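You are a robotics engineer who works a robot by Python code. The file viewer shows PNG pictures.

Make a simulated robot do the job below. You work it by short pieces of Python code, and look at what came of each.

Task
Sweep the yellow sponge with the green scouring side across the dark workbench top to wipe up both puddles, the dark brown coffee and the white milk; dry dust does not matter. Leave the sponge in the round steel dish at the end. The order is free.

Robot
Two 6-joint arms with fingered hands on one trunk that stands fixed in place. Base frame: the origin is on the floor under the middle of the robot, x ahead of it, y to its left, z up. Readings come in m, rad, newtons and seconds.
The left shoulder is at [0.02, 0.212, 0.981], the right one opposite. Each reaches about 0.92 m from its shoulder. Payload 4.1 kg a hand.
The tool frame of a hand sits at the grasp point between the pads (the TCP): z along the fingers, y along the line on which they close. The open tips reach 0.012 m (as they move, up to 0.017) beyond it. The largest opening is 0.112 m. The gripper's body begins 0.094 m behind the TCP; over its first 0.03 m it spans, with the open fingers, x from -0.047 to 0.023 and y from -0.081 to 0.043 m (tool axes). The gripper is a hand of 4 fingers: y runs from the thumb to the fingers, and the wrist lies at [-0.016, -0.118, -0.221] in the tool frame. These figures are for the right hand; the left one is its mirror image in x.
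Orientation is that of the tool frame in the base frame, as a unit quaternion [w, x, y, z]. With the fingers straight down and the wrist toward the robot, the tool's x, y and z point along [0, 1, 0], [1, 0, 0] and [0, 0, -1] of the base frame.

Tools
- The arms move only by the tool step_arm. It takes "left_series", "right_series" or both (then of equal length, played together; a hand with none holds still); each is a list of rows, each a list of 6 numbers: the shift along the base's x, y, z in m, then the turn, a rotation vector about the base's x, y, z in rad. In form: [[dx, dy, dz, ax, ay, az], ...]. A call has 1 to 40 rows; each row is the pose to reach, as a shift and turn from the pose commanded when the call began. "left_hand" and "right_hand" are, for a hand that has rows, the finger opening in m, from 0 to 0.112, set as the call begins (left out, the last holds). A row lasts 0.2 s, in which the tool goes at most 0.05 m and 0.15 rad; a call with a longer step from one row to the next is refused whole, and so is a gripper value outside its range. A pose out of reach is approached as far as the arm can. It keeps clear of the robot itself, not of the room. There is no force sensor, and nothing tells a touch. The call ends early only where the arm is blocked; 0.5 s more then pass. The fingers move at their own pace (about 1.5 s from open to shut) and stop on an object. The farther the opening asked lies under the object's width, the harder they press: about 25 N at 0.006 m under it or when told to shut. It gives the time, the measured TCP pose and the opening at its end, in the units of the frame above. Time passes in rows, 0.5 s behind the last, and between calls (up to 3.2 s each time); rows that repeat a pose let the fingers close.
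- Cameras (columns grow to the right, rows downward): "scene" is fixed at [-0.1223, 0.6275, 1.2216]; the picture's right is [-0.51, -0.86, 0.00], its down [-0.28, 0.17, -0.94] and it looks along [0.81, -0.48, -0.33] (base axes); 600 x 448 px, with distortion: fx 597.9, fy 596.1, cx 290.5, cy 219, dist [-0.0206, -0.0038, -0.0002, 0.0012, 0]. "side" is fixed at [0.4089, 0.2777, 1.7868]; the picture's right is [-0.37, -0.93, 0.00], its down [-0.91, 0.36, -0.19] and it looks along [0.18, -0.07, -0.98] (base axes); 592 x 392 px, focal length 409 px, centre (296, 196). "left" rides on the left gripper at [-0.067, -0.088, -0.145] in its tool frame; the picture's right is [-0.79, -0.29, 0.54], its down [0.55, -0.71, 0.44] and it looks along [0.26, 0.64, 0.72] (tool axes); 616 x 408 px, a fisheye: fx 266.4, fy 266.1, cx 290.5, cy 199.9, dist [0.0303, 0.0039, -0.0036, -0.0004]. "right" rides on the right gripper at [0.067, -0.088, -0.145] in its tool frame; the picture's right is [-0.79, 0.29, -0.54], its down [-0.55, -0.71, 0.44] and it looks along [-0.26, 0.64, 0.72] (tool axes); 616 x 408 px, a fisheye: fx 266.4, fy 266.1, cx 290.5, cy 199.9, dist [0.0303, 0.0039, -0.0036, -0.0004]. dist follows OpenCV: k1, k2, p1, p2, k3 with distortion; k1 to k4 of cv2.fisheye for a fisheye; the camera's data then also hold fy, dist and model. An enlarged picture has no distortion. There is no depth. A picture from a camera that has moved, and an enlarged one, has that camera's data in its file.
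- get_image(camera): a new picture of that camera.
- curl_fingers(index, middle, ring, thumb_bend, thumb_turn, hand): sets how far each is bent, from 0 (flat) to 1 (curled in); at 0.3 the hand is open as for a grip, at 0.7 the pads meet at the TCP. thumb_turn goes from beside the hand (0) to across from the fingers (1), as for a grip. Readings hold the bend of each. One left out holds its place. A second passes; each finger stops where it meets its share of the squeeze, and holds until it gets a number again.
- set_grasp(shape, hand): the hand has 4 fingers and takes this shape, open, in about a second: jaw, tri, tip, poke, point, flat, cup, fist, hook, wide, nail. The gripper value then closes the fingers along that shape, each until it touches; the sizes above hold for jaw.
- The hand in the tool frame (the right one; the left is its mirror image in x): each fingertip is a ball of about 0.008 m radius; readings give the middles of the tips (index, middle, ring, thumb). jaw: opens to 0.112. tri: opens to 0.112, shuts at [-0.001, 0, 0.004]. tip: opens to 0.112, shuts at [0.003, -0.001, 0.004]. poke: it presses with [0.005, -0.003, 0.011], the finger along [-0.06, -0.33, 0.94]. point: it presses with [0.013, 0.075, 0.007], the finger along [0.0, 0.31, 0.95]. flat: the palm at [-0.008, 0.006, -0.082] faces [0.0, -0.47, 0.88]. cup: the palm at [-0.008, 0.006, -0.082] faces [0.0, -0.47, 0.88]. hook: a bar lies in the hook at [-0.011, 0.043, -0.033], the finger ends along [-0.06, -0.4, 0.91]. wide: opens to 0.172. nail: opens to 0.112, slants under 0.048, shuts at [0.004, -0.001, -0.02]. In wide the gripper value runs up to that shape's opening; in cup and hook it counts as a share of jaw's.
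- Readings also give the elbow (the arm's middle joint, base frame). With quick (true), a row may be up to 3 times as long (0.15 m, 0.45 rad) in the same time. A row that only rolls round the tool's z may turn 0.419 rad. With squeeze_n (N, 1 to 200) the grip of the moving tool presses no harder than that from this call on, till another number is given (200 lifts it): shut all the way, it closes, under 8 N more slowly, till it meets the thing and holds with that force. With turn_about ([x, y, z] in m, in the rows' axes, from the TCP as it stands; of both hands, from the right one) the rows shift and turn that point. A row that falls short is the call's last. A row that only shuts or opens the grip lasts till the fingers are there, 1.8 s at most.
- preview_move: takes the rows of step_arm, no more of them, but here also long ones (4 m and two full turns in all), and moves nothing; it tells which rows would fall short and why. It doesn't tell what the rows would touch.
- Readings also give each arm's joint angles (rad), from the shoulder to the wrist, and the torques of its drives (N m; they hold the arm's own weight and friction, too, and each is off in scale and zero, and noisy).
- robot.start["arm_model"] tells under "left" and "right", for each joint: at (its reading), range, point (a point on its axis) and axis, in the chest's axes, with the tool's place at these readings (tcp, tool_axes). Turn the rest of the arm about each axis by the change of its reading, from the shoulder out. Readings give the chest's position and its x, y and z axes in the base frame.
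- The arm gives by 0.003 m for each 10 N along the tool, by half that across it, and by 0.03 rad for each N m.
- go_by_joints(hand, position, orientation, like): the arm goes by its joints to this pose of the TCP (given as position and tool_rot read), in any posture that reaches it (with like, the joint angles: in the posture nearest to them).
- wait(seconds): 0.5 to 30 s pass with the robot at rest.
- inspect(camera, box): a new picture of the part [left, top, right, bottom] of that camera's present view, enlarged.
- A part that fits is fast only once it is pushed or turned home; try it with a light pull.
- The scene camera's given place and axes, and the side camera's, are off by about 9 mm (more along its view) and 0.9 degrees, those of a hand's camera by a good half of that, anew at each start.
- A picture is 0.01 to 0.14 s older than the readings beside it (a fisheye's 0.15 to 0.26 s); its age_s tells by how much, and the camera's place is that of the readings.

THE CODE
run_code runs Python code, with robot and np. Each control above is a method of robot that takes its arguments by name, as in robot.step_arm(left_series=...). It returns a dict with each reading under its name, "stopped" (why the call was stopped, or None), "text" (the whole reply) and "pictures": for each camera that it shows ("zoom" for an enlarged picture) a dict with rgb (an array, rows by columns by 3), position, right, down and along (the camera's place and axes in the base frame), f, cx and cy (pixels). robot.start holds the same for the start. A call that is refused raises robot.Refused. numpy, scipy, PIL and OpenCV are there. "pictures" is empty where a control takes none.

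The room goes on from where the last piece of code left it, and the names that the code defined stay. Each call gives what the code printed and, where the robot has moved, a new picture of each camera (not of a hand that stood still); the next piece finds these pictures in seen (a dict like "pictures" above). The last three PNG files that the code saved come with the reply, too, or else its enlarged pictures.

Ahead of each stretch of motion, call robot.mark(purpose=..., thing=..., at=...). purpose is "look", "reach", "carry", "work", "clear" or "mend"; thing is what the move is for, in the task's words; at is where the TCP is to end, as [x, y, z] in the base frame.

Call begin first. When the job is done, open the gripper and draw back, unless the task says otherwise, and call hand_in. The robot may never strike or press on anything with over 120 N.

Request:
begin()

```text
The code runs in /workdir/runs/start0.
time: 0.0
left_position: [0.384, 0.4711, 1.1074]
left_tool_rot: [0.0, 0.543, 0.84, 0.0]
left_grip_width: 0.1117
left_shape: jaw
left_bend: [0.3, 0.3, 0.3, 0.3, 0.97]
left_fingertips: [[-0.0122, 0.0628, 0.0033], [0.0115, 0.0639, 0.0043], [0.0345, 0.0639, -0.0005], [-0.0002, -0.064, 0.0012]]
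left_joint angles: [0.166, -0.169, 0.0, 1.881, -0.621, 0.777, 0.449]
left_joint torques: [-1.26, -5.87, -0.08, -6.97, -1.03, -0.91, -0.1]
left_elbow: [-0.0062, 0.3363, 1.332]
right_position: [0.509, 0.0001, 1.049]
right_tool_rot: [0.0, 0.542, 0.84, 0.0]
right_grip_width: 0.1115
right_shape: jaw
right_bend: [0.3, 0.3, 0.3, 0.3, 0.97]
right_fingertips: [[0.0122, 0.0629, 0.0038], [-0.0109, 0.0644, 0.0045], [-0.034, 0.0644, -0.0011], [0.0002, -0.0641, 0.0023]]
right_joint angles: [-0.656, 0.408, 0.0, 1.799, -0.709, 0.599, 0.656]
right_joint torques: [-4.34, -11.27, 0.48, -6.9, -1.15, -0.9, -0.06]
right_elbow: [0.1628, -0.2181, 1.3262]
chest position: [0.0, 0.0003, 0.9802]
chest axes: [[1.0, 0.0, 0.0], [0.0, 1.0, 0.0], [0.0, 0.0, 1.0]]
at 0 s; pictures: scene, right, left, side
```

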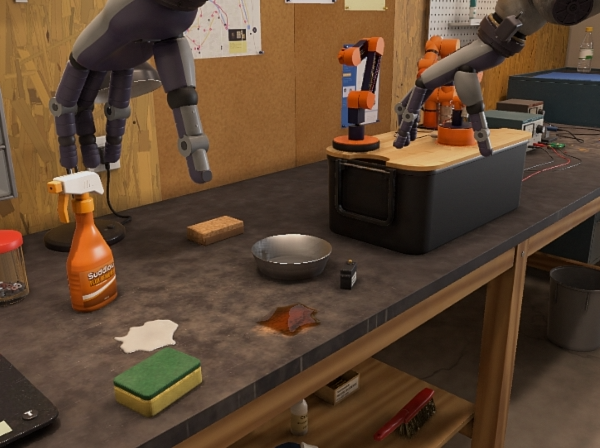

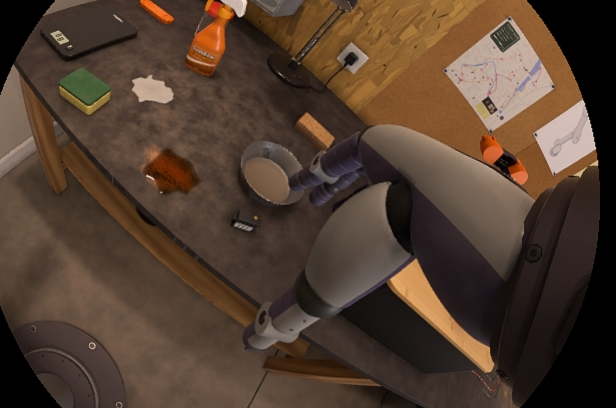

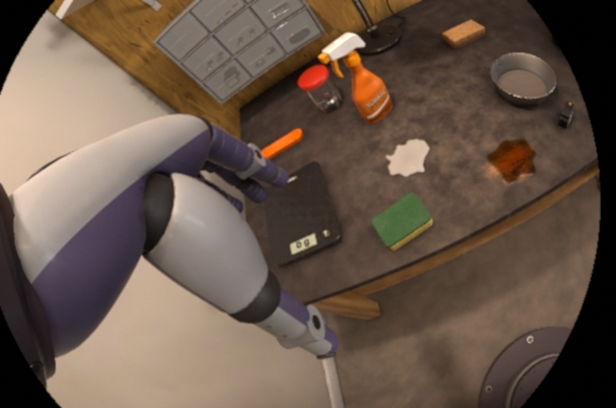

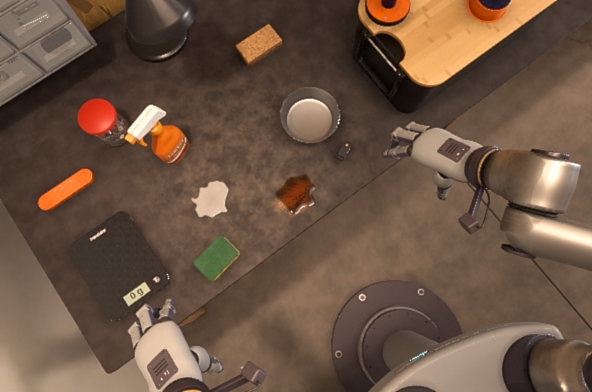

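```python
import json
st=robot.start
print(st.keys())
for k,v in st['pictures'].items():
    print(k,{a:(b if a!='rgb' else b.shape) for a,b in v.items()})
print(st['arm_model'])
from PIL import Image
z=robot.inspect(camera='scene',box=[80,290,340,440]); print({a:(b if a!='rgb' else b.shape) for a,b in z['pictures']['zoom'].items()})
z2=robot.inspect(camera='side',box=[170,80,380,300])
z3=robot.inspect(camera='left',box=[350,30,600,270])
```

```text
dict_keys(['stopped', 'text', 'time', 'left_position', 'left_tool_rot', 'left_grip_width', 'left_shape', 'left_bend', 'left_fingertips', 'left_joint angles', 'left_joint torques', 'left_elbow', 'right_position', 'right_tool_rot', 'right_grip_width', 'right_shape', 'right_bend', 'right_fingertips', 'right_joint angles', 'right_joint torques', 'right_elbow', 'chest position', 'chest axes', 'pictures', 'arm_model'])
scene {'position': array([-0.1223,  0.6275,  1.2216]), 'right': array([-0.5094, -0.8605,  0.    ]), 'down': array([-0.2843,  0.1683, -0.9438]), 'along': array([ 0.8122, -0.4808, -0.3304]), 'f': 597.9, 'cx': 290.5, 'cy': 219.0, 'fy': 596.1, 'dist': array([-0.0206, -0.0038, -0.0002,  0.0012,  0.    ]), 'model': 'radial', 'age_s': 0.089, 'rgb': (448, 600, 3)}
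right {'position': array([0.4018, 0.0238, 1.1944]), 'right': array([ 0.5877, -0.6046,  0.5376]), 'down': array([-0.4195, -0.7959, -0.4366]), 'along': array([ 0.6918,  0.0311, -0.7214]), 'f': 266.4, 'cx': 290.5, 'cy': 199.9, 'fy': 266.1, 'dist': array([ 0.0303,  0.0039, -0.0036, -0.0004]), 'model': 'fisheye', 'age_s': 0.23, 'rgb': (408, 616, 3)}
left {'position': array([0.3307, 0.3732, 1.2518]), 'right': array([ 0.0639, -0.8394, -0.5399]), 'down': array([-0.8743,  0.2137, -0.4357]), 'along': array([ 0.4811,  0.4998, -0.7202]), 'f': 266.4, 'cx': 290.5, 'cy': 199.9, 'fy': 266.1, 'dist': array([ 0.0303,  0.0039, -0.0036, -0.0004]), 'model': 'fisheye', 'age_s': 0.199, 'rgb': (408, 616, 3)}
side {'position': array([0.4089, 0.2777, 1.7868]), 'right': array([-0.3664, -0.9305,  0.    ]), 'down': array([-0.9127,  0.3594, -0.1943]), 'along': array([ 0.1808, -0.0712, -0.9809]), 'f': 408.8, 'cx': 296.0, 'cy': 196.0, 'age_s': 0.094, 'rgb': (392, 592, 3)}
{'left': {'at': [0.16598, -0.16877, 0.0, 1.88216, -0.62064, 0.77632, 0.44907], 'range': [[-2.25147, 2.25147], [-1.46608, 2.05949], [0.0, 0.0], [0.03491, 2.56563], [-2.86234, 2.86234], [-2.00713, 2.00713], [-3.00197, 3.00197]], 'point': [[0.02, 0.1566, -0.1514], [0.02, 0.2119, 0.0], [0.0015, 0.2468, 0.1045], [-0.0063, 0.3357, 0.3519], [0.0865, 0.3582, 0.3684], [0.2696, 0.4386, 0.3485], [0.308, 0.4558, 0.2926]], 'axis': [[0.0, 0.3429, 0.9394], [-0.1652, 0.9265, -0.3382], [0.0, 0.0, 0.0], [-0.1652, 0.9265, -0.3382], [-0.9763, -0.1049, 0.1896], [-0.0529, 0.9639, 0.2609], [-0.5493, -0.2463, 0.7985]], 'slides': [False, False, False, False, False, False, False], 'tcp': [0.3843, 0.4719, 0.1272], 'tool_axes': [[-0.4097, 0.9122, -0.0005], [0.9122, 0.4097, 0.0002], [0.0004, -0.0004, -1.0]]}, 'right': {'at': [-0.65642, 0.40858, 0.0, 1.79978, -0.7093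, 0.599, 0.65624], 'range': [[-2.25147, 2.25147], [-1.46608, 2.05949], [0.0, 0.0], [0.03491, 2.56563], [-2.86234, 2.86234], [-2.00713, 2.00713], [-3.00197, 3.00197]], 'point': [[0.02, -0.1566, -0.1514], [0.02, -0.2119, 0.0], [0.0551, -0.2216, 0.1056], [0.1635, -0.2202, 0.3453], [0.2379, -0.1581, 0.3421], [0.4076, -0.0638, 0.2904], [0.446, -0.0465, 0.2345]], 'axis': [[0.0, 0.3429, -0.9394], [-0.6103, 0.7441, 0.2716], [0.0, 0.0, 0.0], [-0.6103, 0.7441, 0.2716], [0.6366, 0.6648, -0.3909], [-0.7702, 0.5219, -0.3667], [0.5482, 0.2478, -0.7988]], 'slides': [False, False, False, False, False, False, False], 'tcp': [0.5085, -0.0001, 0.069], 'tool_axes': [[-0.4113, 0.9115, 0.0004], [0.9115, 0.4113, -0.0003], [-0.0005, 0.0003, -1.0]]}}
{'position': array([-0.1223,  0.6275,  1.2216]), 'right': array([-0.5094, -0.8605,  0.    ]), 'down': array([-0.2843,  0.1683, -0.9438]), 'along': array([ 0.8122, -0.4808, -0.3304]), 'f': 1370.7, 'cx': 486.3, 'cy': -87.1, 'age_s': 0.089, 'rgb': (447, 600, 3)}
at 0 s; pictures: 002_zoom.png, 003_zoom.png, 004_zoom.png
```

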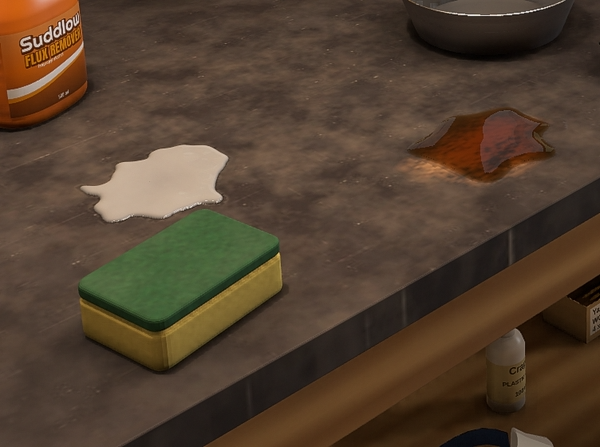

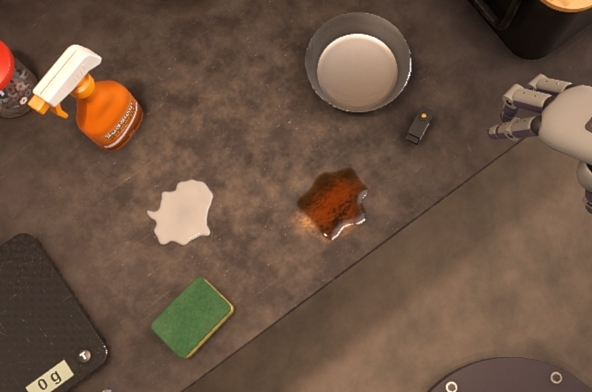

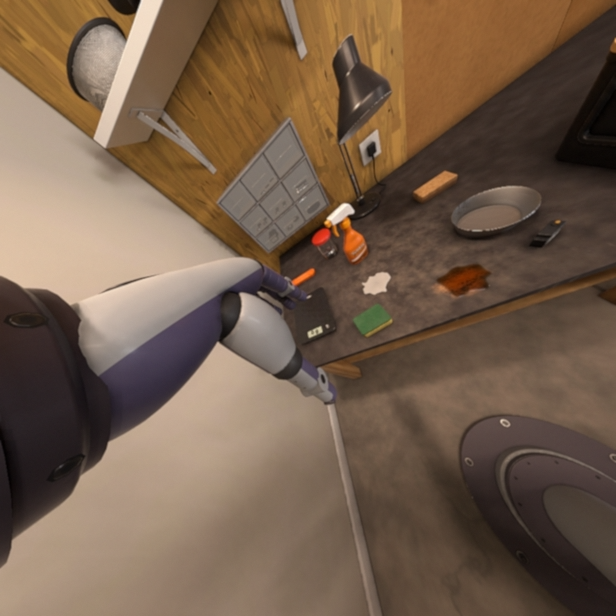

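```python
import cv2
def ray(c,u,v):
    fy=c.get('fy',c['f'])
    K=np.array([[c['f'],0,c['cx']],[0,fy,c['cy']],[0,0,1.]])
    p=np.array([[[u,v]]],float)
    m=c.get('model')
    if m=='fisheye': x,y=cv2.fisheye.undistortPoints(p,K,np.array(c['dist'],float))[0,0]
    elif m=='radial': x,y=cv2.undistortPoints(p,K,np.array(c['dist'],float))[0,0]
    else: x,y=(u-c['cx'])/c['f'],(v-c['cy'])/fy
    d=x*np.array(c['right'])+y*np.array(c['down'])+np.array(c['along'])
    return np.array(c['position']),d/np.linalg.norm(d)
def proj(c,P):
    P=np.atleast_2d(P)-c['position']
    X=np.c_[P@c['right'],P@c['down'],P@c['along']]
    fy=c.get('fy',c['f']); K=np.array([[c['f'],0,c['cx']],[0,fy,c['cy']],[0,0,1.]])
    m=c.get('model')
    if m=='fisheye': return cv2.fisheye.projectPoints(X[None].astype(float),np.zeros(3),np.zeros(3),K,np.array(c['dist'],float))[0].reshape(-1,2)
    d=np.array(c['dist'],float) if m=='radial' else np.zeros(5)
    return cv2.projectPoints(X,np.zeros(3),np.zeros(3),K,d)[0].reshape(-1,2)
def onz(c,u,v,z):
    o,d=ray(c,u,v); return o+d*(z-o[2])/d[2]
def tri(*obs):
    A=np.zeros((3,3));b=np.zeros(3);R=[ray(*o) for o in obs]
    for o,d in R:
        M=np.eye(3)-np.outer(d,d);A+=M;b+=M@o
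    P=np.linalg.solve(A,b)
    return P,[round(float(np.linalg.norm(np.cross(P-o,d))),4) for o,d in R]
np.set_printoptions(precision=4,suppress=True)
def zoom(cam,box): return robot.inspect(camera=cam,box=box)['pictures']['zoom']
Z1=zoom('scene',[100,315,220,425]); Z2=zoom('side',[175,170,265,290]); Z3=zoom('side',[260,75,370,225])
for Z in (Z1,Z2,Z3): print(Z['rgb'].shape)
```

```text
(447, 600, 3)
(392, 592, 3)
(392, 592, 3)
at 0 s; pictures: 005_zoom.png, 006_zoom.png, 007_zoom.png
```

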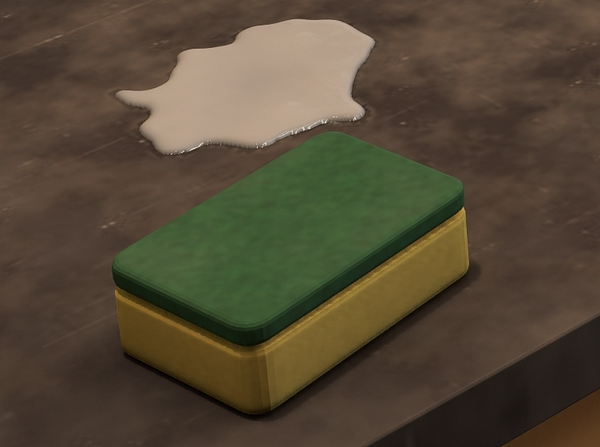

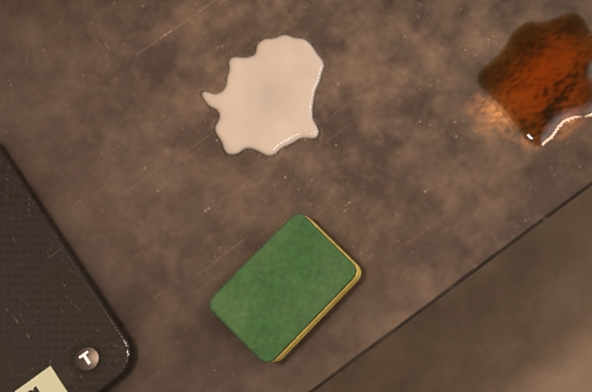

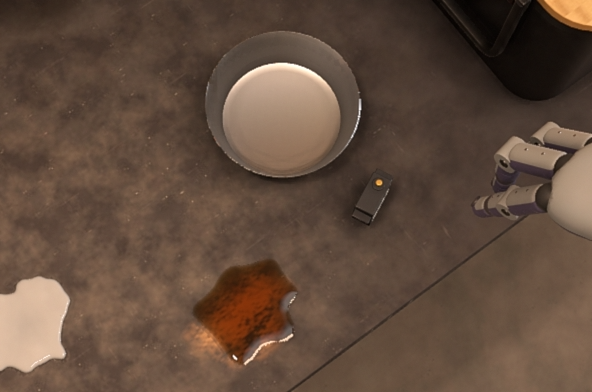

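```python
S=robot.start['pictures']
pairs={'milk tip':((117,95),(203,95)),'milk c':((164,153),(228,154)),'milk d':((362,115),(317,135)),'milk e':((374,43),(323,62)),
'sp far-left top':((108,265),(207,304)),'sp near':((250,333),(270,366)),'sp right':((469,187),(360,268)),'sp back':((330,127),(302,211))}
for k,(a,b) in pairs.items(): print(k,*tri((Z1,*a),(Z2,*b)))
import os
print(os.listdir('.'))
for n,box in (('left',(360,120,560,270)),('right',(40,50,320,250))):
    im=Image.fromarray(S[n]['rgb']).crop(box); im=im.resize((im.width*4,im.height*4),Image.BICUBIC); im.save(n+'_c.png')
im=Image.fromarray(S['scene']['rgb']).crop((180,200,400,360)); im=im.resize((im.width*4,im.height*4),Image.BICUBIC); im.save('scene_c.png')
```

```text
milk tip [0.6896 0.4552 0.7556] [0.0003, 0.0003]
milk c [0.6378 0.452  0.7574] [0.0001, 0.0001]
milk d [0.6264 0.3823 0.7574] [0.0003, 0.0003]
milk e [0.6802 0.3582 0.7543] [0.0007, 0.0007]
sp far-left top [0.5306 0.497  0.7898] [0.0, 0.0]
sp near [0.4718 0.4696 0.7916] [0.0015, 0.0015]
sp right [0.5145 0.384  0.7893] [0.0009, 0.0009]
sp back [0.5702 0.4103 0.7904] [0.0015, 0.0015]
['now.json', '.link', '.new', '.mark', '.shown', 'printed.txt', 'pics']
at 0 s; pictures: left_c.png, right_c.png, scene_c.png
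```

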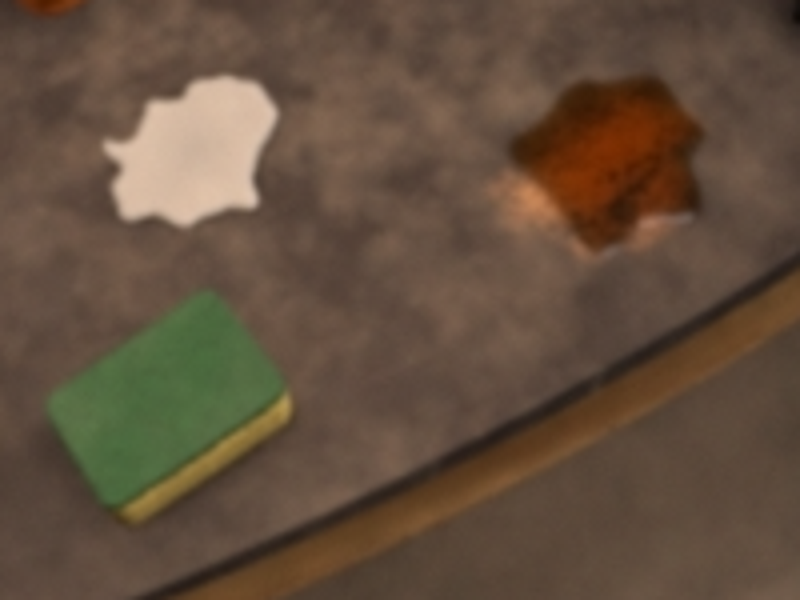

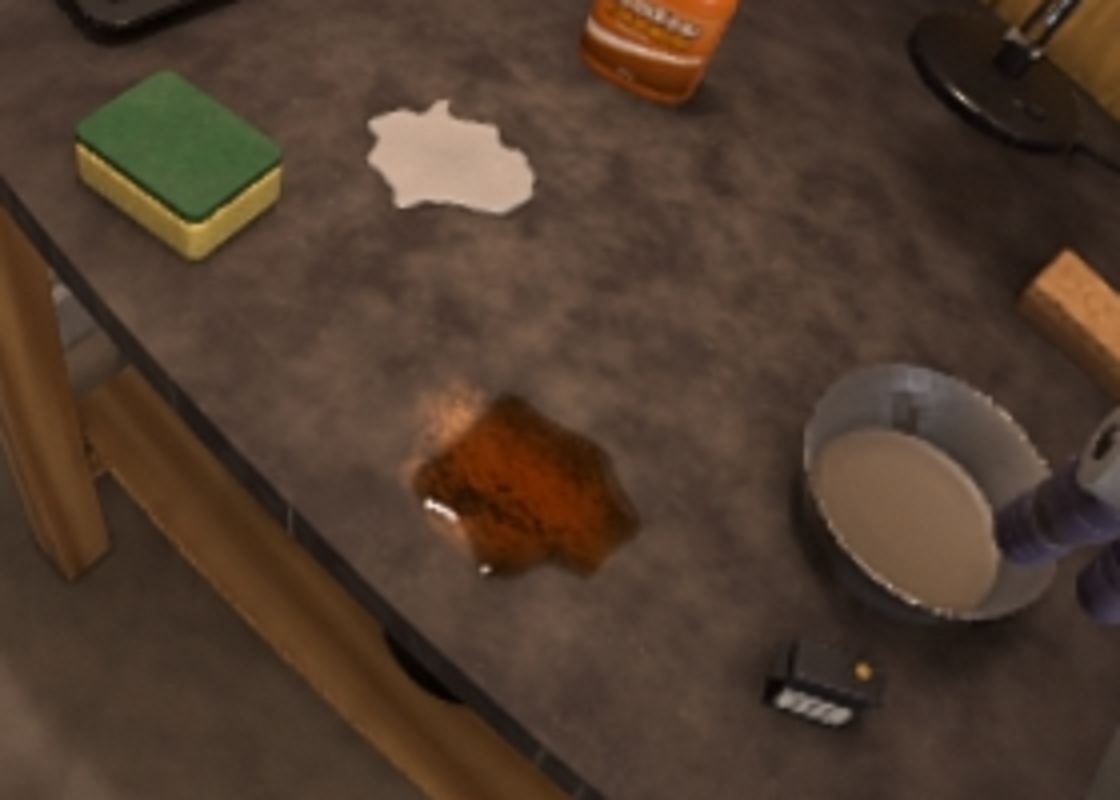

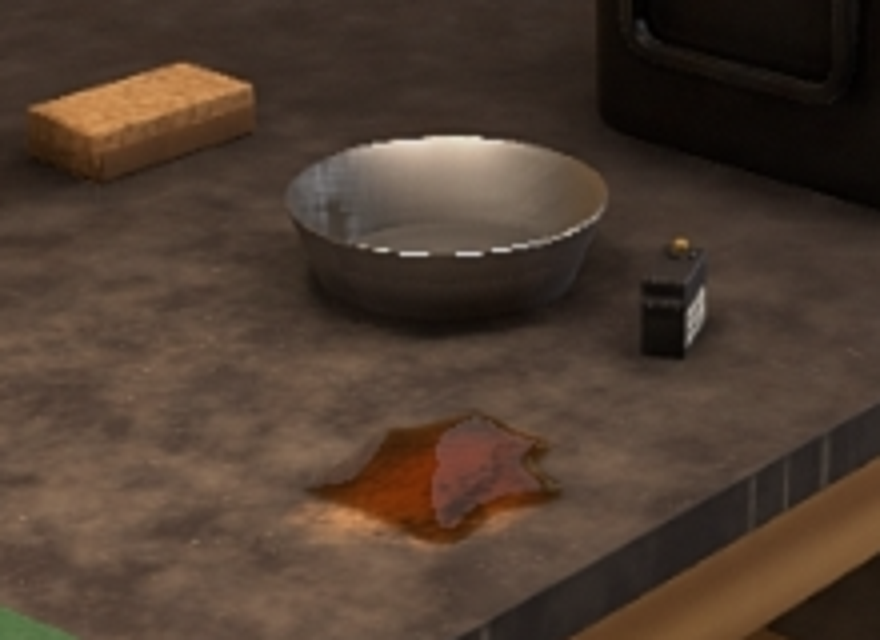

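```python
from scipy.spatial.transform import Rotation as Rot
def Rq(q): return Rot.from_quat([q[1],q[2],q[3],q[0]])
def tips(r,h): return np.array(r[h+'_position'])+Rq(r[h+'_tool_rot']).apply(np.array(r[h+'_fingertips']))
TL=tips(st,'left');TR=tips(st,'right');print(TL,TR)
from PIL import ImageDraw
ZA=zoom('scene',[40,100,230,200]);ZB=zoom('scene',[380,90,510,170]);ZC=zoom('side',[375,110,475,210]);ZD=zoom('side',[115,285,235,385])
def mark(Z,P,s=1):
    im=Image.fromarray(Z['rgb']); 
    if s!=1: im=im.resize((im.width*s,im.height*s),Image.BICUBIC)
    d=ImageDraw.Draw(im)
    for p,(u,v) in zip(np.atleast_2d(P),proj(Z,P)):
        r=0.008*Z['f']/((p-Z['position'])@Z['along'])*s; u=(u+.5)*s-.5;v=(v+.5)*s-.5
        d.ellipse([u-r,v-r,u+r,v+r],outline=(0,255,0))
    return im
for n,(a,b) in {'a':((ZA,TL),(ZB,TR)),'b':((ZD,TL),(ZC,TR))}.items():
    A=mark(*a);B=mark(*b);im=Image.new('RGB',(A.width+B.width,max(A.height,B.height)));im.paste(A,(0,0));im.paste(B,(A.width,0));im.save(n+'.png')
    print(proj(*a),proj(*b))
```

```text
[[0.4463 0.4858 1.1041]
 [0.4375 0.5078 1.1031]
 [0.4281 0.5288 1.1079]
 [0.3257 0.4446 1.1062]] [[ 0.5613  0.0371  1.0452]
 [ 0.5722  0.0167  1.0445]
 [ 0.5817 -0.0043  1.0501]
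 [ 0.4505 -0.0261  1.0467]]
[[237.4408 195.4103]
 [170.664  211.9205]
 [101.5697 209.519 ]
 [518.6357 252.8692]] [[ 77.9705 244.7751]
 [103.9676 235.1977]
 [134.211  208.0536]
 [476.8789 280.5948]]
[[268.2708  70.8437]
 [224.5095 111.3165]
 [178.4011 154.3419]
 [458.0222 321.738 ]] [[138.9579 168.0833]
 [168.118  133.5931]
 [202.5524  97.0947]
 [357.8471 329.9345]]
at 0 s; pictures: a.png, b.png
```

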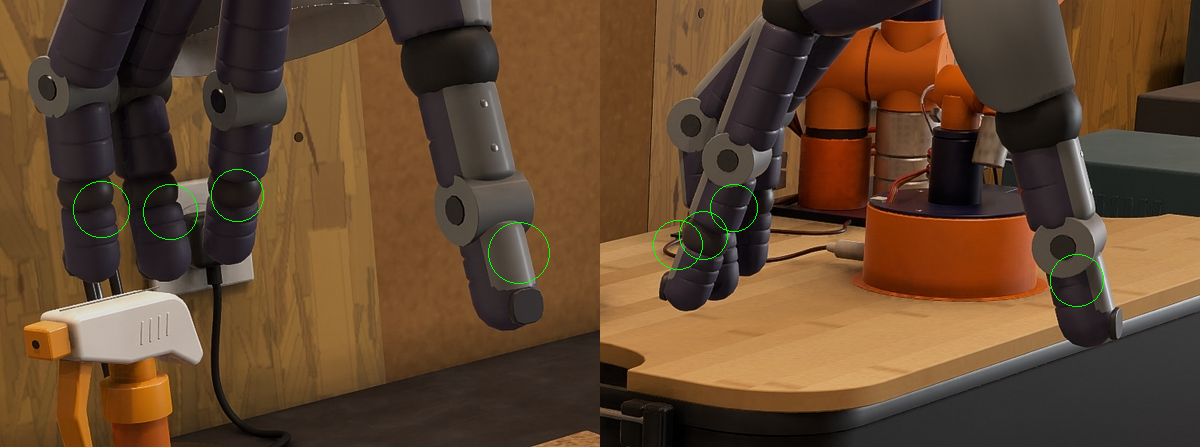

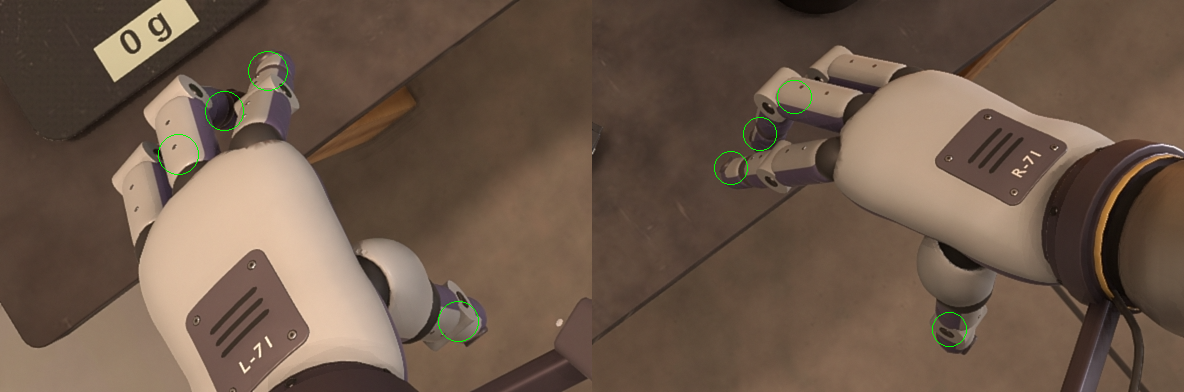

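```python
from scipy.optimize import least_squares
def cr(off,x,y,s=4): return (off[0]+(x+.5)/s-.5, off[1]+(y+.5)/s-.5)
L=lambda x,y:('left',S['left'],*cr((360,120),x,y)); Rr=lambda x,y:('right',S['right'],*cr((40,50),x,y)); Sc=lambda x,y:('scene',S['scene'],*cr((180,200),x,y))
z1=lambda x,y:('scene',Z1,x,y); z2=lambda x,y:('side',Z2,x,y); z3=lambda x,y:('side',Z3,x,y)
OBS={'m_tip':[z1(117,95),z2(203,95),L(104,146),Rr(444,100)],
'm_c':[z1(164,153),z2(228,154),L(125,221),Rr(368,123)],
'm_d':[z1(362,115),z2(317,135),L(256,207),Rr(398,207)],
's0':[z1(106,266),z2(206,304),L(43,407),Rr(168,65)],
's1':[z1(250,333),z2(270,366),L(112,512),Rr(71,136)],
's2':[z1(471,187),z2(360,268),L(291,390),Rr(195,222)],
's3':[z1(330,126),z2(302,210),L(210,286),Rr(287,156)],
'pin':[Sc(680,244),z3(379,182),Rr(863,670)],
'c_l':[Sc(308,491),z3(194,313),L(510,152),Rr(505,394)],
'c_b':[Sc(440,543),z3(243,365),L(595,254),Rr(413,480)]}
KN=[(TL[0],('scene',ZA,228,238)),(TL[1],('scene',ZA,163,255)),(TL[2],('scene',ZA,92,255)),(TL[3],('scene',ZA,508,303)),
(TR[0],('scene',ZB,88,286)),(TR[1],('scene',ZB,117,277)),(TR[2],('scene',ZB,147,253)),(TR[3],('scene',ZB,483,320)),
(TL[0],('side',ZD,270,71)),(TL[3],('side',ZD,464,324)),(TR[0],('side',ZC,142,169)),(TR[3],('side',ZC,363,333))]
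cams=['scene','side','left','right']
def corr(c,e):
    # e: shift and turn in the camera's own axes
    A=np.c_[c['right'],c['down'],c['along']]
    B=A@Rot.from_rotvec(e[3:]).as_matrix()
    d=dict(c); d['position']=np.array(c['position'])+A@e[:3]; d['right'],d['down'],d['along']=B.T
    return d
def solve(OBS,KN,flat,x0=None):
    names=list(OBS)
    P0=np.array([tri(*[o[1:] for o in OBS[n]])[0] for n in names])
    def res(x):
        E=dict(zip(cams,x[:24].reshape(4,6)));zt=x[24];P=x[25:].reshape(-1,3);r=[]
        for k in cams:
            s=1 if k in('scene','side') else .55
            r+=list(E[k][:3]/(np.array([.004,.004,.007])*s))+list(E[k][3:]/(0.009*s))
        def ob(p,o,sig):
            c=corr(o[1],E[o[0]]); return list((proj(c,p)[0]-o[2:4])/c['f']/sig)
        for n,p in zip(names,P):
            for o in OBS[n]: r+=ob(p,o,.0012 if o[0] in('scene','side') else .0025)
            if n in flat: r.append((p[2]-zt)/.0007)
        for p,o in KN: r+=ob(p,o,.0025)
        return np.array(r)
    s=least_squares(res,np.r_[np.zeros(24),.75,P0.ravel()],x_scale=.01)
    cov=np.linalg.inv(s.jac.T@s.jac)
    print('cost',s.cost,len(s.fun),'zt',s.x[24],np.sqrt(cov[24,24]))
    return dict(zip(cams,s.x[:24].reshape(4,6))),s.x[24],dict(zip(names,s.x[25:].reshape(-1,3))),np.sqrt(np.diag(cov))[25:].reshape(-1,3)
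FLAT=['m_tip','m_c','m_d','c_l','c_b']
E,zt,PT,sd=solve(OBS,KN,FLAT)
print(E)
for (k,v),s in zip(PT.items(),sd): print(k,v,s)
```

```text
cost 24.226252885964026 131 zt 0.7810173949992052 0.002089405425945835
{'scene': array([ 0.005 , -0.0052,  0.0067,  0.0129, -0.0079,  0.0077]), 'side': array([ 0.0021,  0.0013,  0.0002,  0.0033, -0.0066, -0.0001]), 'left': array([ 0.0014,  0.0021,  0.0029, -0.0055,  0.0012,  0.0053]), 'right': array([ 0.0009,  0.0019, -0.0045, -0.0031, -0.0008,  0.0022])}
m_tip [0.686  0.4551 0.7808] [0.0022 0.0013 0.0022]
m_c [0.636  0.4514 0.7808] [0.002  0.0012 0.0022]
m_d [0.6248 0.3834 0.7809] [0.002  0.0012 0.0021]
s0 [0.5309 0.4962 0.8108] [0.0018 0.0011 0.0021]
s1 [0.4741 0.4683 0.8102] [0.0016 0.001  0.002 ]
s2 [0.5144 0.3845 0.8102] [0.0016 0.001  0.002 ]
s3 [0.5707 0.4106 0.8113] [0.0018 0.0011 0.0021]
pin [0.6639 0.0476 0.8235] [0.0022 0.0016 0.0025]
c_l [0.6195 0.2533 0.7812] [0.0019 0.0012 0.0021]
c_b [0.5568 0.23   0.7813] [0.0017 0.0012 0.0021]
at 0 s; pictures: none, as the robot has not moved
```

```python
for n in ('m_tip','m_c','m_d','s0','s1','s2','s3','c_l','c_b'):
    print(n,tri(*[o[1:] for o in OBS[n] if o[0] in('left','right')]), tri(*[o[1:] for o in OBS[n] if o[0] in('left','right','side')])[0])
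def topmap(c,z,x0=.40,x1=.90,y0=-.05,y1=.65,res=.0006,grid=True):
    xs=np.arange(x1,x0,-res);ys=np.arange(y1,y0,-res)
    X,Y=np.meshgrid(xs,ys,indexing='ij')
    uv=proj(c,np.c_[X.ravel(),Y.ravel(),np.full(X.size,z)]).reshape(*X.shape,2).astype(np.float32)
    im=Image.fromarray(cv2.remap(c['rgb'],uv[...,0],uv[...,1],cv2.INTER_CUBIC))
    if grid:
        d=ImageDraw.Draw(im,'RGBA')
        for x in np.arange(np.ceil(x0/.05)*.05,x1,.05): d.line([0,(x1-x)/res,im.width,(x1-x)/res],fill=(0,255,255,70)); d.text((2,(x1-x)/res),'%.2f'%x)
        for y in np.arange(np.ceil(y0/.05)*.05,y1,.05): d.line([(y1-y)/res,0,(y1-y)/res,im.height],fill=(0,255,255,70)); d.text(((y1-y)/res+2,2),'%.2f'%y)
    return im
ZS=zoom('side',[110,70,380,300])
topmap(corr(ZS,E['side']),zt).save('map.png')
Z4=zoom('scene',[240,220,370,310]); Z5=zoom('scene',[20,160,200,360])
Image.fromarray(Z4['rgb']).save('z4.png');Image.fromarray(Z5['rgb']).save('z5.png')
```

```text
m_tip (array([0.6884, 0.4544, 0.7847]), [0.0031, 0.0031]) [0.6834 0.451  0.7893]
m_c (array([0.6392, 0.4502, 0.7828]), [0.0029, 0.0029]) [0.6347 0.4475 0.787 ]
m_d (array([0.6274, 0.3822, 0.7849]), [0.0025, 0.0025]) [0.6232 0.3801 0.7888]
s0 (array([0.5347, 0.4962, 0.8124]), [0.0002, 0.0002]) [0.5312 0.4929 0.8164]
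s1 (array([0.4783, 0.4685, 0.808 ]), [0.0019, 0.0019]) [0.4747 0.4654 0.8122]
s2 (array([0.5172, 0.3832, 0.8127]), [0.0013, 0.0013]) [0.5145 0.3814 0.8155]
s3 (array([0.5745, 0.4105, 0.8118]), [0.0027, 0.0027]) [0.5699 0.407  0.8166]
c_l (array([0.6204, 0.2518, 0.7892]), [0.0019, 0.0019]) [0.6166 0.2511 0.7927]
c_b (array([0.5595, 0.2293, 0.788 ]), [0.0011, 0.0011]) [0.5547 0.2277 0.7929]
at 0 s; pictures: map.png, z4.png, z5.png
```

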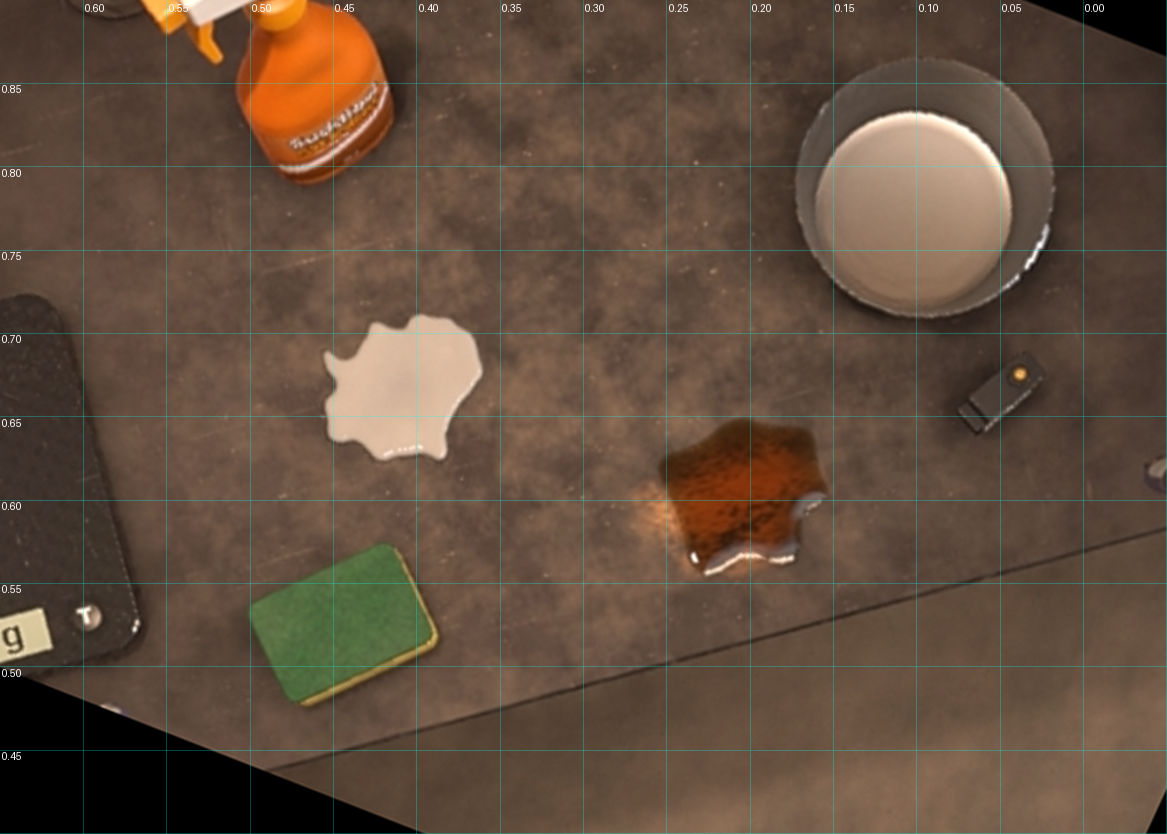

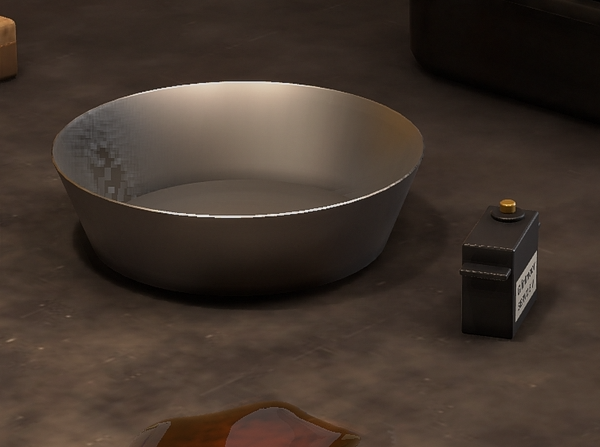

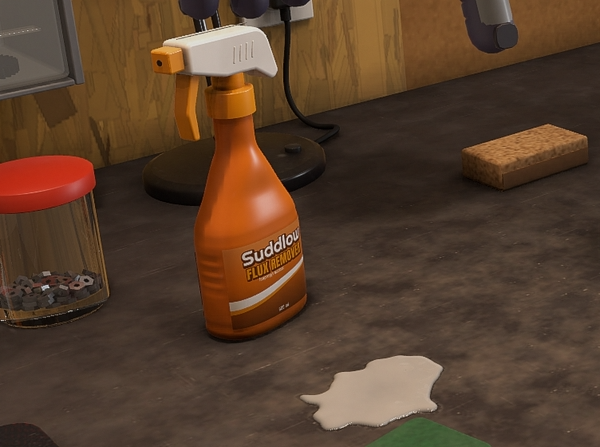

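```python
c4=corr(Z4,E['scene']);c3=corr(Z3,E['side'])
rim4=[(52,152),(230,81),(424,144),(230,216),(120,203),(340,203),(120,98),(340,92)]
rim3=[(205,104),(283,31),(361,104),(283,177),(228,53),(338,53),(228,156),(338,155)]
def f(x): return [np.linalg.norm(onz(c,*p,x[2])[:2]-x[:2])-x[3] for c,ps in((c4,rim4),(c3,rim3)) for p in ps]
s=least_squares(f,[.77,.1,.82,.07]);print('dish rim',s.x,np.round(s.fun,4)); DISH=s.x
R0=Rot.from_matrix(np.array([[0,1,0],[1,0,0],[0,0,-1.]]))
def Ry(deg): return Rot.from_euler('z',deg,degrees=True)*R0
cmd={'p':np.array(st['left_position']),'R':Rq(st['left_tool_rot'])}
def rows_of(poses): return [list(map(float,np.r_[np.array(p)-cmd['p'],(R*cmd['R'].inv()).as_rotvec()])) for p,R in poses]
route=[((.526,.433,.87),26),((.526,.433,.805),26),((.72,.44,.805),15),((.72,.38,.805),15),((.60,.38,.805),15),((.66,.23,.805),0),((.55,.18,.805),0),((.66,.18,.805),0),((.773,.1,.88),-15),((.773,.1,.81),-15),((.72,.16,.97),-10)]
r=robot.preview_move(left_series=rows_of([(p,Ry(y)) for p,y in route]));print(r['text'])
```

```text
dish rim [0.7711 0.102  0.8225 0.0741] [-0.0006  0.0001  0.0009 -0.0006  0.0003 -0.0009 -0.001  -0.0004  0.0009
  0.0004  0.0004  0.0001  0.      0.      0.0008 -0.0005]
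every row is in reach
left fingertips at the last pose, as now bent (base frame): [[0.78, 0.138, 0.966], [0.785, 0.16, 0.966], [0.789, 0.183, 0.97], [0.657, 0.172, 0.968]]
at 0 s; pictures: scene, side
```

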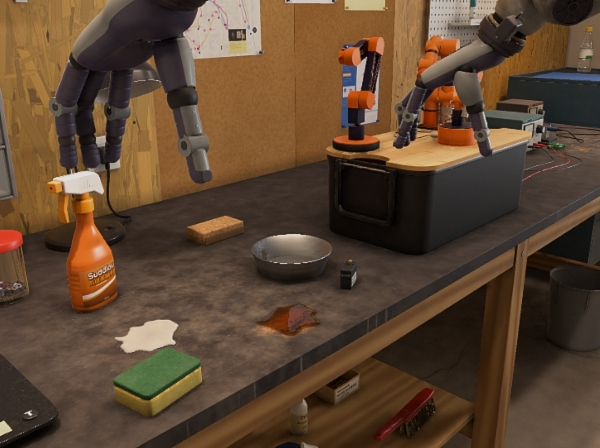

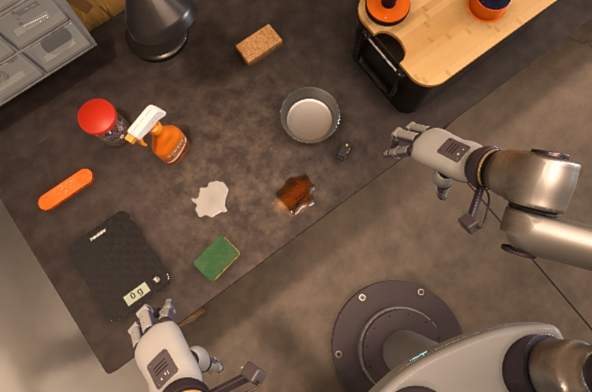

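```python
from scipy.spatial.transform import Slerp
LOG=[]
def play(poses,**kw):
    r=robot.step_arm(left_series=rows_of(poses),**kw)
    cmd['p'],cmd['R']=np.array(poses[-1][0],float),poses[-1][1]
    LOG.append(r)
    print('stopped',r['stopped'],'t',r['time'],'pos',r['left_position'],'err',np.array(r['left_position'])-cmd['p'],'rot err',(Rq(r['left_tool_rot'])*cmd['R'].inv()).as_rotvec())
    print(' grip',r['left_grip_width'],r['left_fingertips'],'tau',r['left_joint torques'])
    return r
def bez(ctrl,R1,n):
    C=np.array([cmd['p']]+list(ctrl),float); sl=Slerp([0,1],Rot.concatenate([cmd['R'],R1])); out=[]
    for i in range(1,n+1):
        t=i/n; t=.5*t+.5*(t*t*(3-2*t)); Q=C.copy()
        while len(Q)>1: Q=Q[:-1]*(1-t)+Q[1:]*t
        out.append((Q[0],sl(t)))
    return out
robot.mark(purpose='reach',thing='yellow sponge',at=[.526,.433,.806])
r=play(bez([(.526,.433,.99),(.526,.433,.855)],Ry(26),10),left_hand=.1)
```

```text
stopped None t 2.5 pos [0.526, 0.4326, 0.8555] err [ 0.     -0.0004  0.0005] rot err [ 0.0038  0.0023 -0.0029]
 grip 0.1016 [[-0.0097, 0.0569, 0.0059], [0.0112, 0.0585, 0.0042], [0.0341, 0.0583, -0.0003], [0.0001, -0.0591, 0.004]] tau [-3.77, -14.93, -0.25, -5.54, -0.1, 0.33, -0.14]
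at 3 s; pictures: scene, left, side
```

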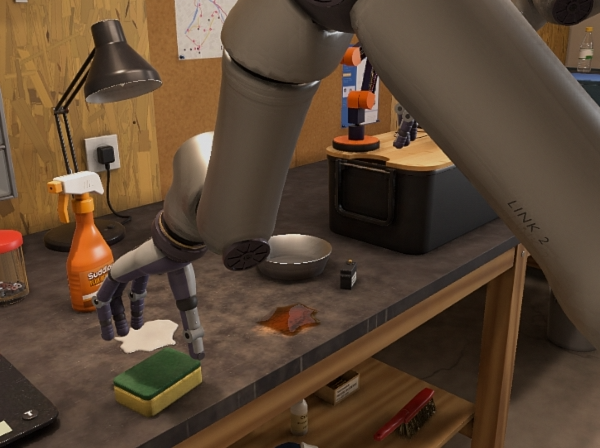

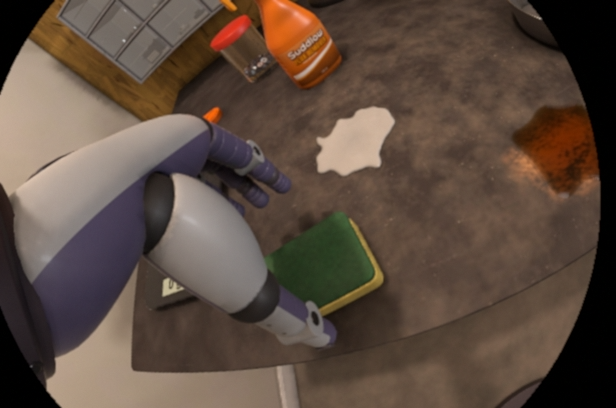

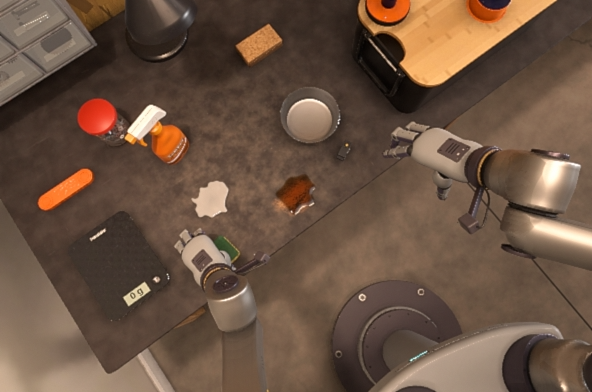

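```python
L2=seen['left']; r1=r
im=Image.fromarray(L2['rgb']).crop((240,90,440,360)); im=im.resize((im.width*4,im.height*4),Image.BICUBIC)
d=ImageDraw.Draw(im); cl=corr(L2,E['left'])
for n,p in list(PT.items())+[('t%d'%i,t) for i,t in enumerate(tips(r,'left'))]:
    u,v=proj(cl,p)[0]; x=(u-240+.5)*4-.5;y=(v-90+.5)*4-.5; d.ellipse([x-3,y-3,x+3,y+3],outline=(255,0,0)); print(n,round(x),round(y))
im.save('l2.png')
ZE=zoom('scene',[80,290,230,425]); cs=corr(ZE,E['scene']); mark(cs,tips(r,'left'),2).save('ze.png'); print(proj(cs,tips(r,'left'))*2)
```

```text
m_tip 315 210
m_c 323 346
m_d 567 321
s0 78 709
s1 154 965
s2 559 755
s3 423 494
pin 1636 -159
c_l 1094 217
c_b 1286 446
t0 171 403
t1 85 451
t2 -9 503
t3 334 991
[[468.3814 229.8581]
 [379.6478 263.557 ]
 [283.3963 292.6012]
 [871.5192 412.183 ]]
at 3 s; pictures: l2.png, ze.png
```

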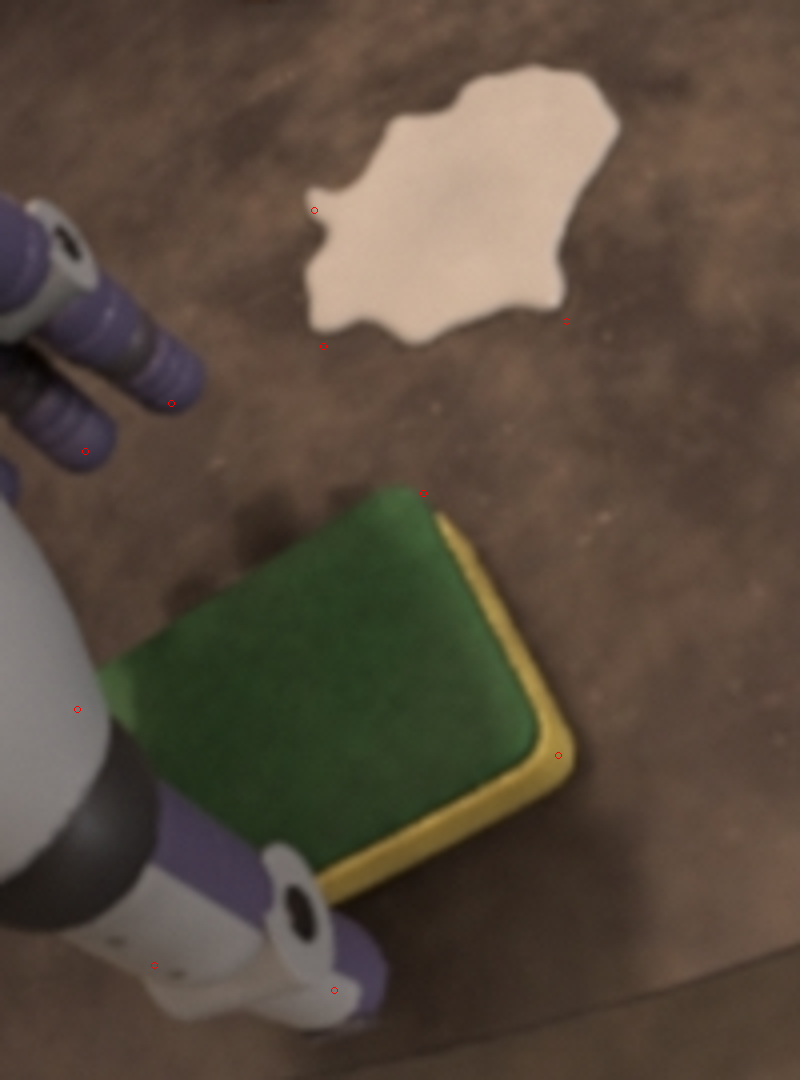

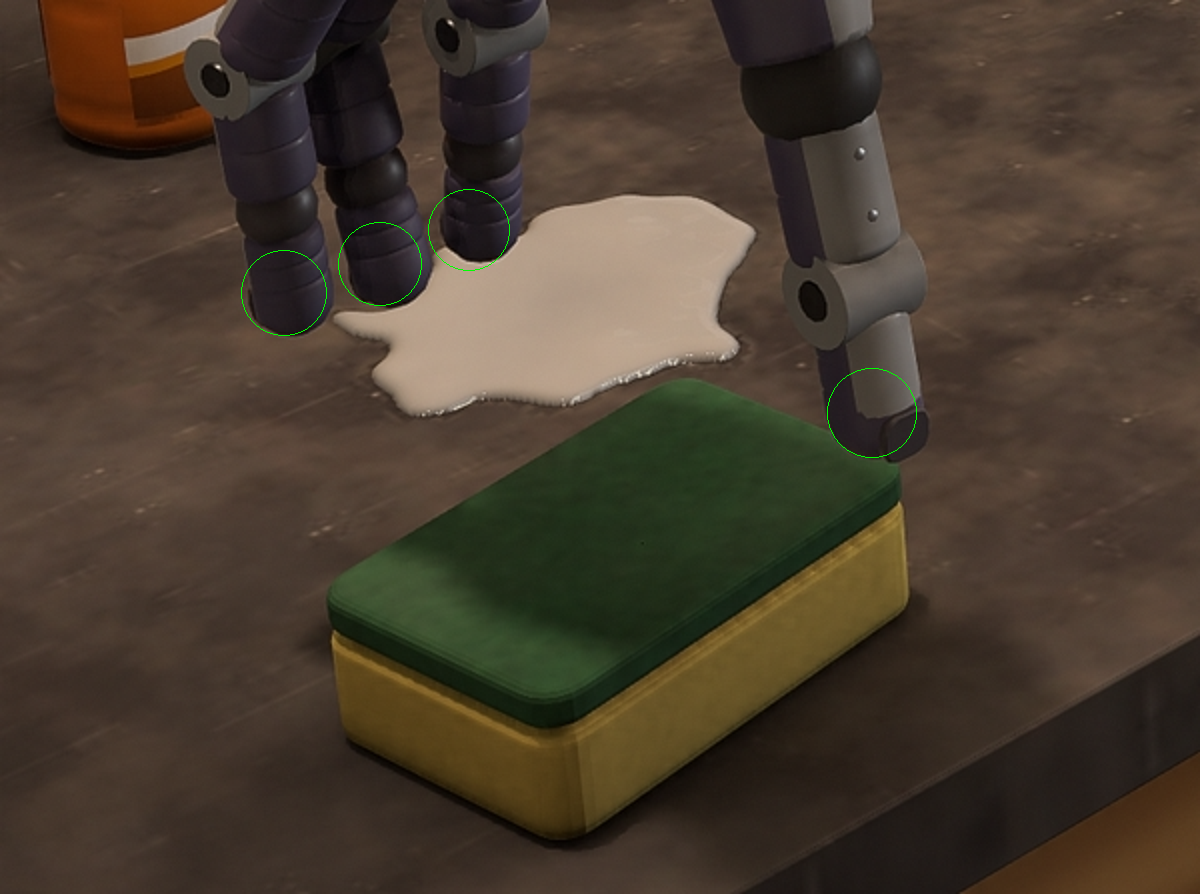

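```python
l2=lambda x,y:('left',L2,*cr((240,90),x,y))
OBS['m_tip'].append(l2(309,189));OBS['m_c'].append(l2(315,330));OBS['m_d'].append(l2(561,306))
OBS['s2'].append(l2(544,750));OBS['s3'].append(l2(408,474))
T1=tips(r1,'left')
KN+=[(T1[0],l2(170,381)),(T1[1],l2(82,438)),(T1[0],('scene',ZE,240,111)),(T1[1],('scene',ZE,191,130)),(T1[2],('scene',ZE,144,146)),(T1[3],('scene',ZE,438,205))]
E,zt,PT,sd=solve(OBS,KN,FLAT)
print(E)
for (k,v),s in zip(PT.items(),sd): print(k,v,s)
C=np.mean([PT['s%d'%i] for i in range(4)],0);a=PT['s2']-PT['s1']+PT['s3']-PT['s0'];b=PT['s0']-PT['s1']+PT['s3']-PT['s2']
print(C,np.linalg.norm(a)/2,np.linalg.norm(b)/2,np.degrees(np.arctan2(a[1],a[0]))+90,np.degrees(np.arctan2(b[1],b[0])))
```

```text
cost 45.13300824818362 153 zt 0.783026547386843 0.0011500773370482526
{'scene': array([ 0.006 , -0.0027,  0.0065,  0.0164, -0.0103,  0.0115]), 'side': array([ 0.0045,  0.0008, -0.0006,  0.0026, -0.0104, -0.0002]), 'left': array([ 0.0025,  0.0068,  0.0057,  0.0003, -0.0014, -0.0031]), 'right': array([ 0.0004,  0.0009, -0.0057, -0.0011, -0.0003,  0.0029])}
m_tip [0.6869 0.4564 0.7831] [0.0013 0.0009 0.0012]
m_c [0.6362 0.4528 0.7829] [0.0011 0.0008 0.0012]
m_d [0.6248 0.385  0.783 ] [0.0011 0.0007 0.0012]
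s0 [0.5305 0.4974 0.8125] [0.0011 0.0008 0.0014]
s1 [0.4738 0.4695 0.8117] [0.001  0.0008 0.0013]
s2 [0.5133 0.3865 0.8123] [0.0008 0.0007 0.0012]
s3 [0.5707 0.4124 0.8135] [0.0009 0.0007 0.0013]
pin [0.664  0.0493 0.8247] [0.0018 0.0012 0.002 ]
c_l [0.6194 0.2553 0.783 ] [0.0012 0.0009 0.0013]
c_b [0.5569 0.232  0.7831] [0.0011 0.0009 0.0012]
[0.5221 0.4415 0.8125] 0.09297884351323848 0.06310950730670169 25.349172116316296 25.25907715150681
at 3 s; pictures: none, as the robot has not moved
```

```python
G=np.array([.5255,.4343,.806])
robot.mark(purpose='reach',thing='yellow sponge',at=list(map(float,G)))
r=play(bez([G],Ry(25.3),4),left_hand=.088)
tau_free=np.array(r['left_joint torques'])
r=play([(G,Ry(25.3))],left_hand=0.0,squeeze_n=18)
print(r['text'])
ZE=zoom('scene',[80,300,230,425])
```

```text
stopped None t 3.8 pos [0.5261, 0.4343, 0.8053] err [ 0.0006  0.     -0.0007] rot err [-0.0015 -0.0061 -0.0024]
 grip 0.0872 [[-0.0117, 0.0501, 0.005], [0.011, 0.0508, 0.0033], [0.0337, 0.0523, 0.0], [0.0, -0.0517, 0.003]] tau [-4.3, -15.97, -0.34, -4.3, 0.04, 0.56, -0.11]
stopped None t 5.3 pos [0.5261, 0.4343, 0.8058] err [ 0.0006  0.     -0.0002] rot err [-0.0015 -0.0061 -0.0024]
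 grip 0.0547 [[-0.0092, 0.0336, 0.0045], [0.011, 0.0319, 0.005], [0.0305, 0.0327, 0.0004], [0.0002, -0.0394, 0.0025]] tau [-4.21, -15.24, -0.2, -4.09, 0.0, 0.6, -0.08]
time: 5.3
left_position: [0.5261, 0.4343, 0.8058]
left_tool_rot: [0.003, 0.536, 0.844, 0.001]
left_grip_width: 0.0547
left_shape: jaw
left_bend: [0.52, 0.52, 0.53, 0.48, 1.0]
left_fingertips: [[-0.0092, 0.0336, 0.0045], [0.011, 0.0319, 0.005], [0.0305, 0.0327, 0.0004], [0.0002, -0.0394, 0.0025]]
left_joint angles: [0.515, 0.501, 0.0, 2.084, -2.566, 0.33, 2.328]
left_joint torques: [-4.21, -15.24, -0.2, -4.09, 0.0, 0.6, -0.08]
left_elbow: [0.2035, 0.4158, 1.2343]
right_position: [0.509, 0.0001, 1.049]
right_tool_rot: [0.0, 0.542, 0.84, 0.0]
right_grip_width: 0.1115
right_shape: jaw
right_bend: [0.3, 0.3, 0.3, 0.3, 0.97]
right_fingertips: [[0.0122, 0.0629, 0.0038], [-0.0109, 0.0644, 0.0045], [-0.034, 0.0644, -0.0011], [0.0002, -0.0641, 0.0023]]
right_joint angles: [-0.656, 0.408, 0.0, 1.799, -0.709, 0.599, 0.656]
right_joint torques: [-4.06, -11.11, 0.09, -6.97, -1.19, -0.85, -0.07]
right_elbow: [0.1628, -0.2181, 1.3262]
left joints allow a turn about the tool's z of: [0.175, -2.618]
chest position: [0.0, 0.0003, 0.9802]
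chest axes: [[1.0, 0.0, 0.0], [0.0, 1.0, 0.0], [0.0, 0.0, 1.0]]
at 6 s; pictures: scene, left, side, 022_zoom.png
```

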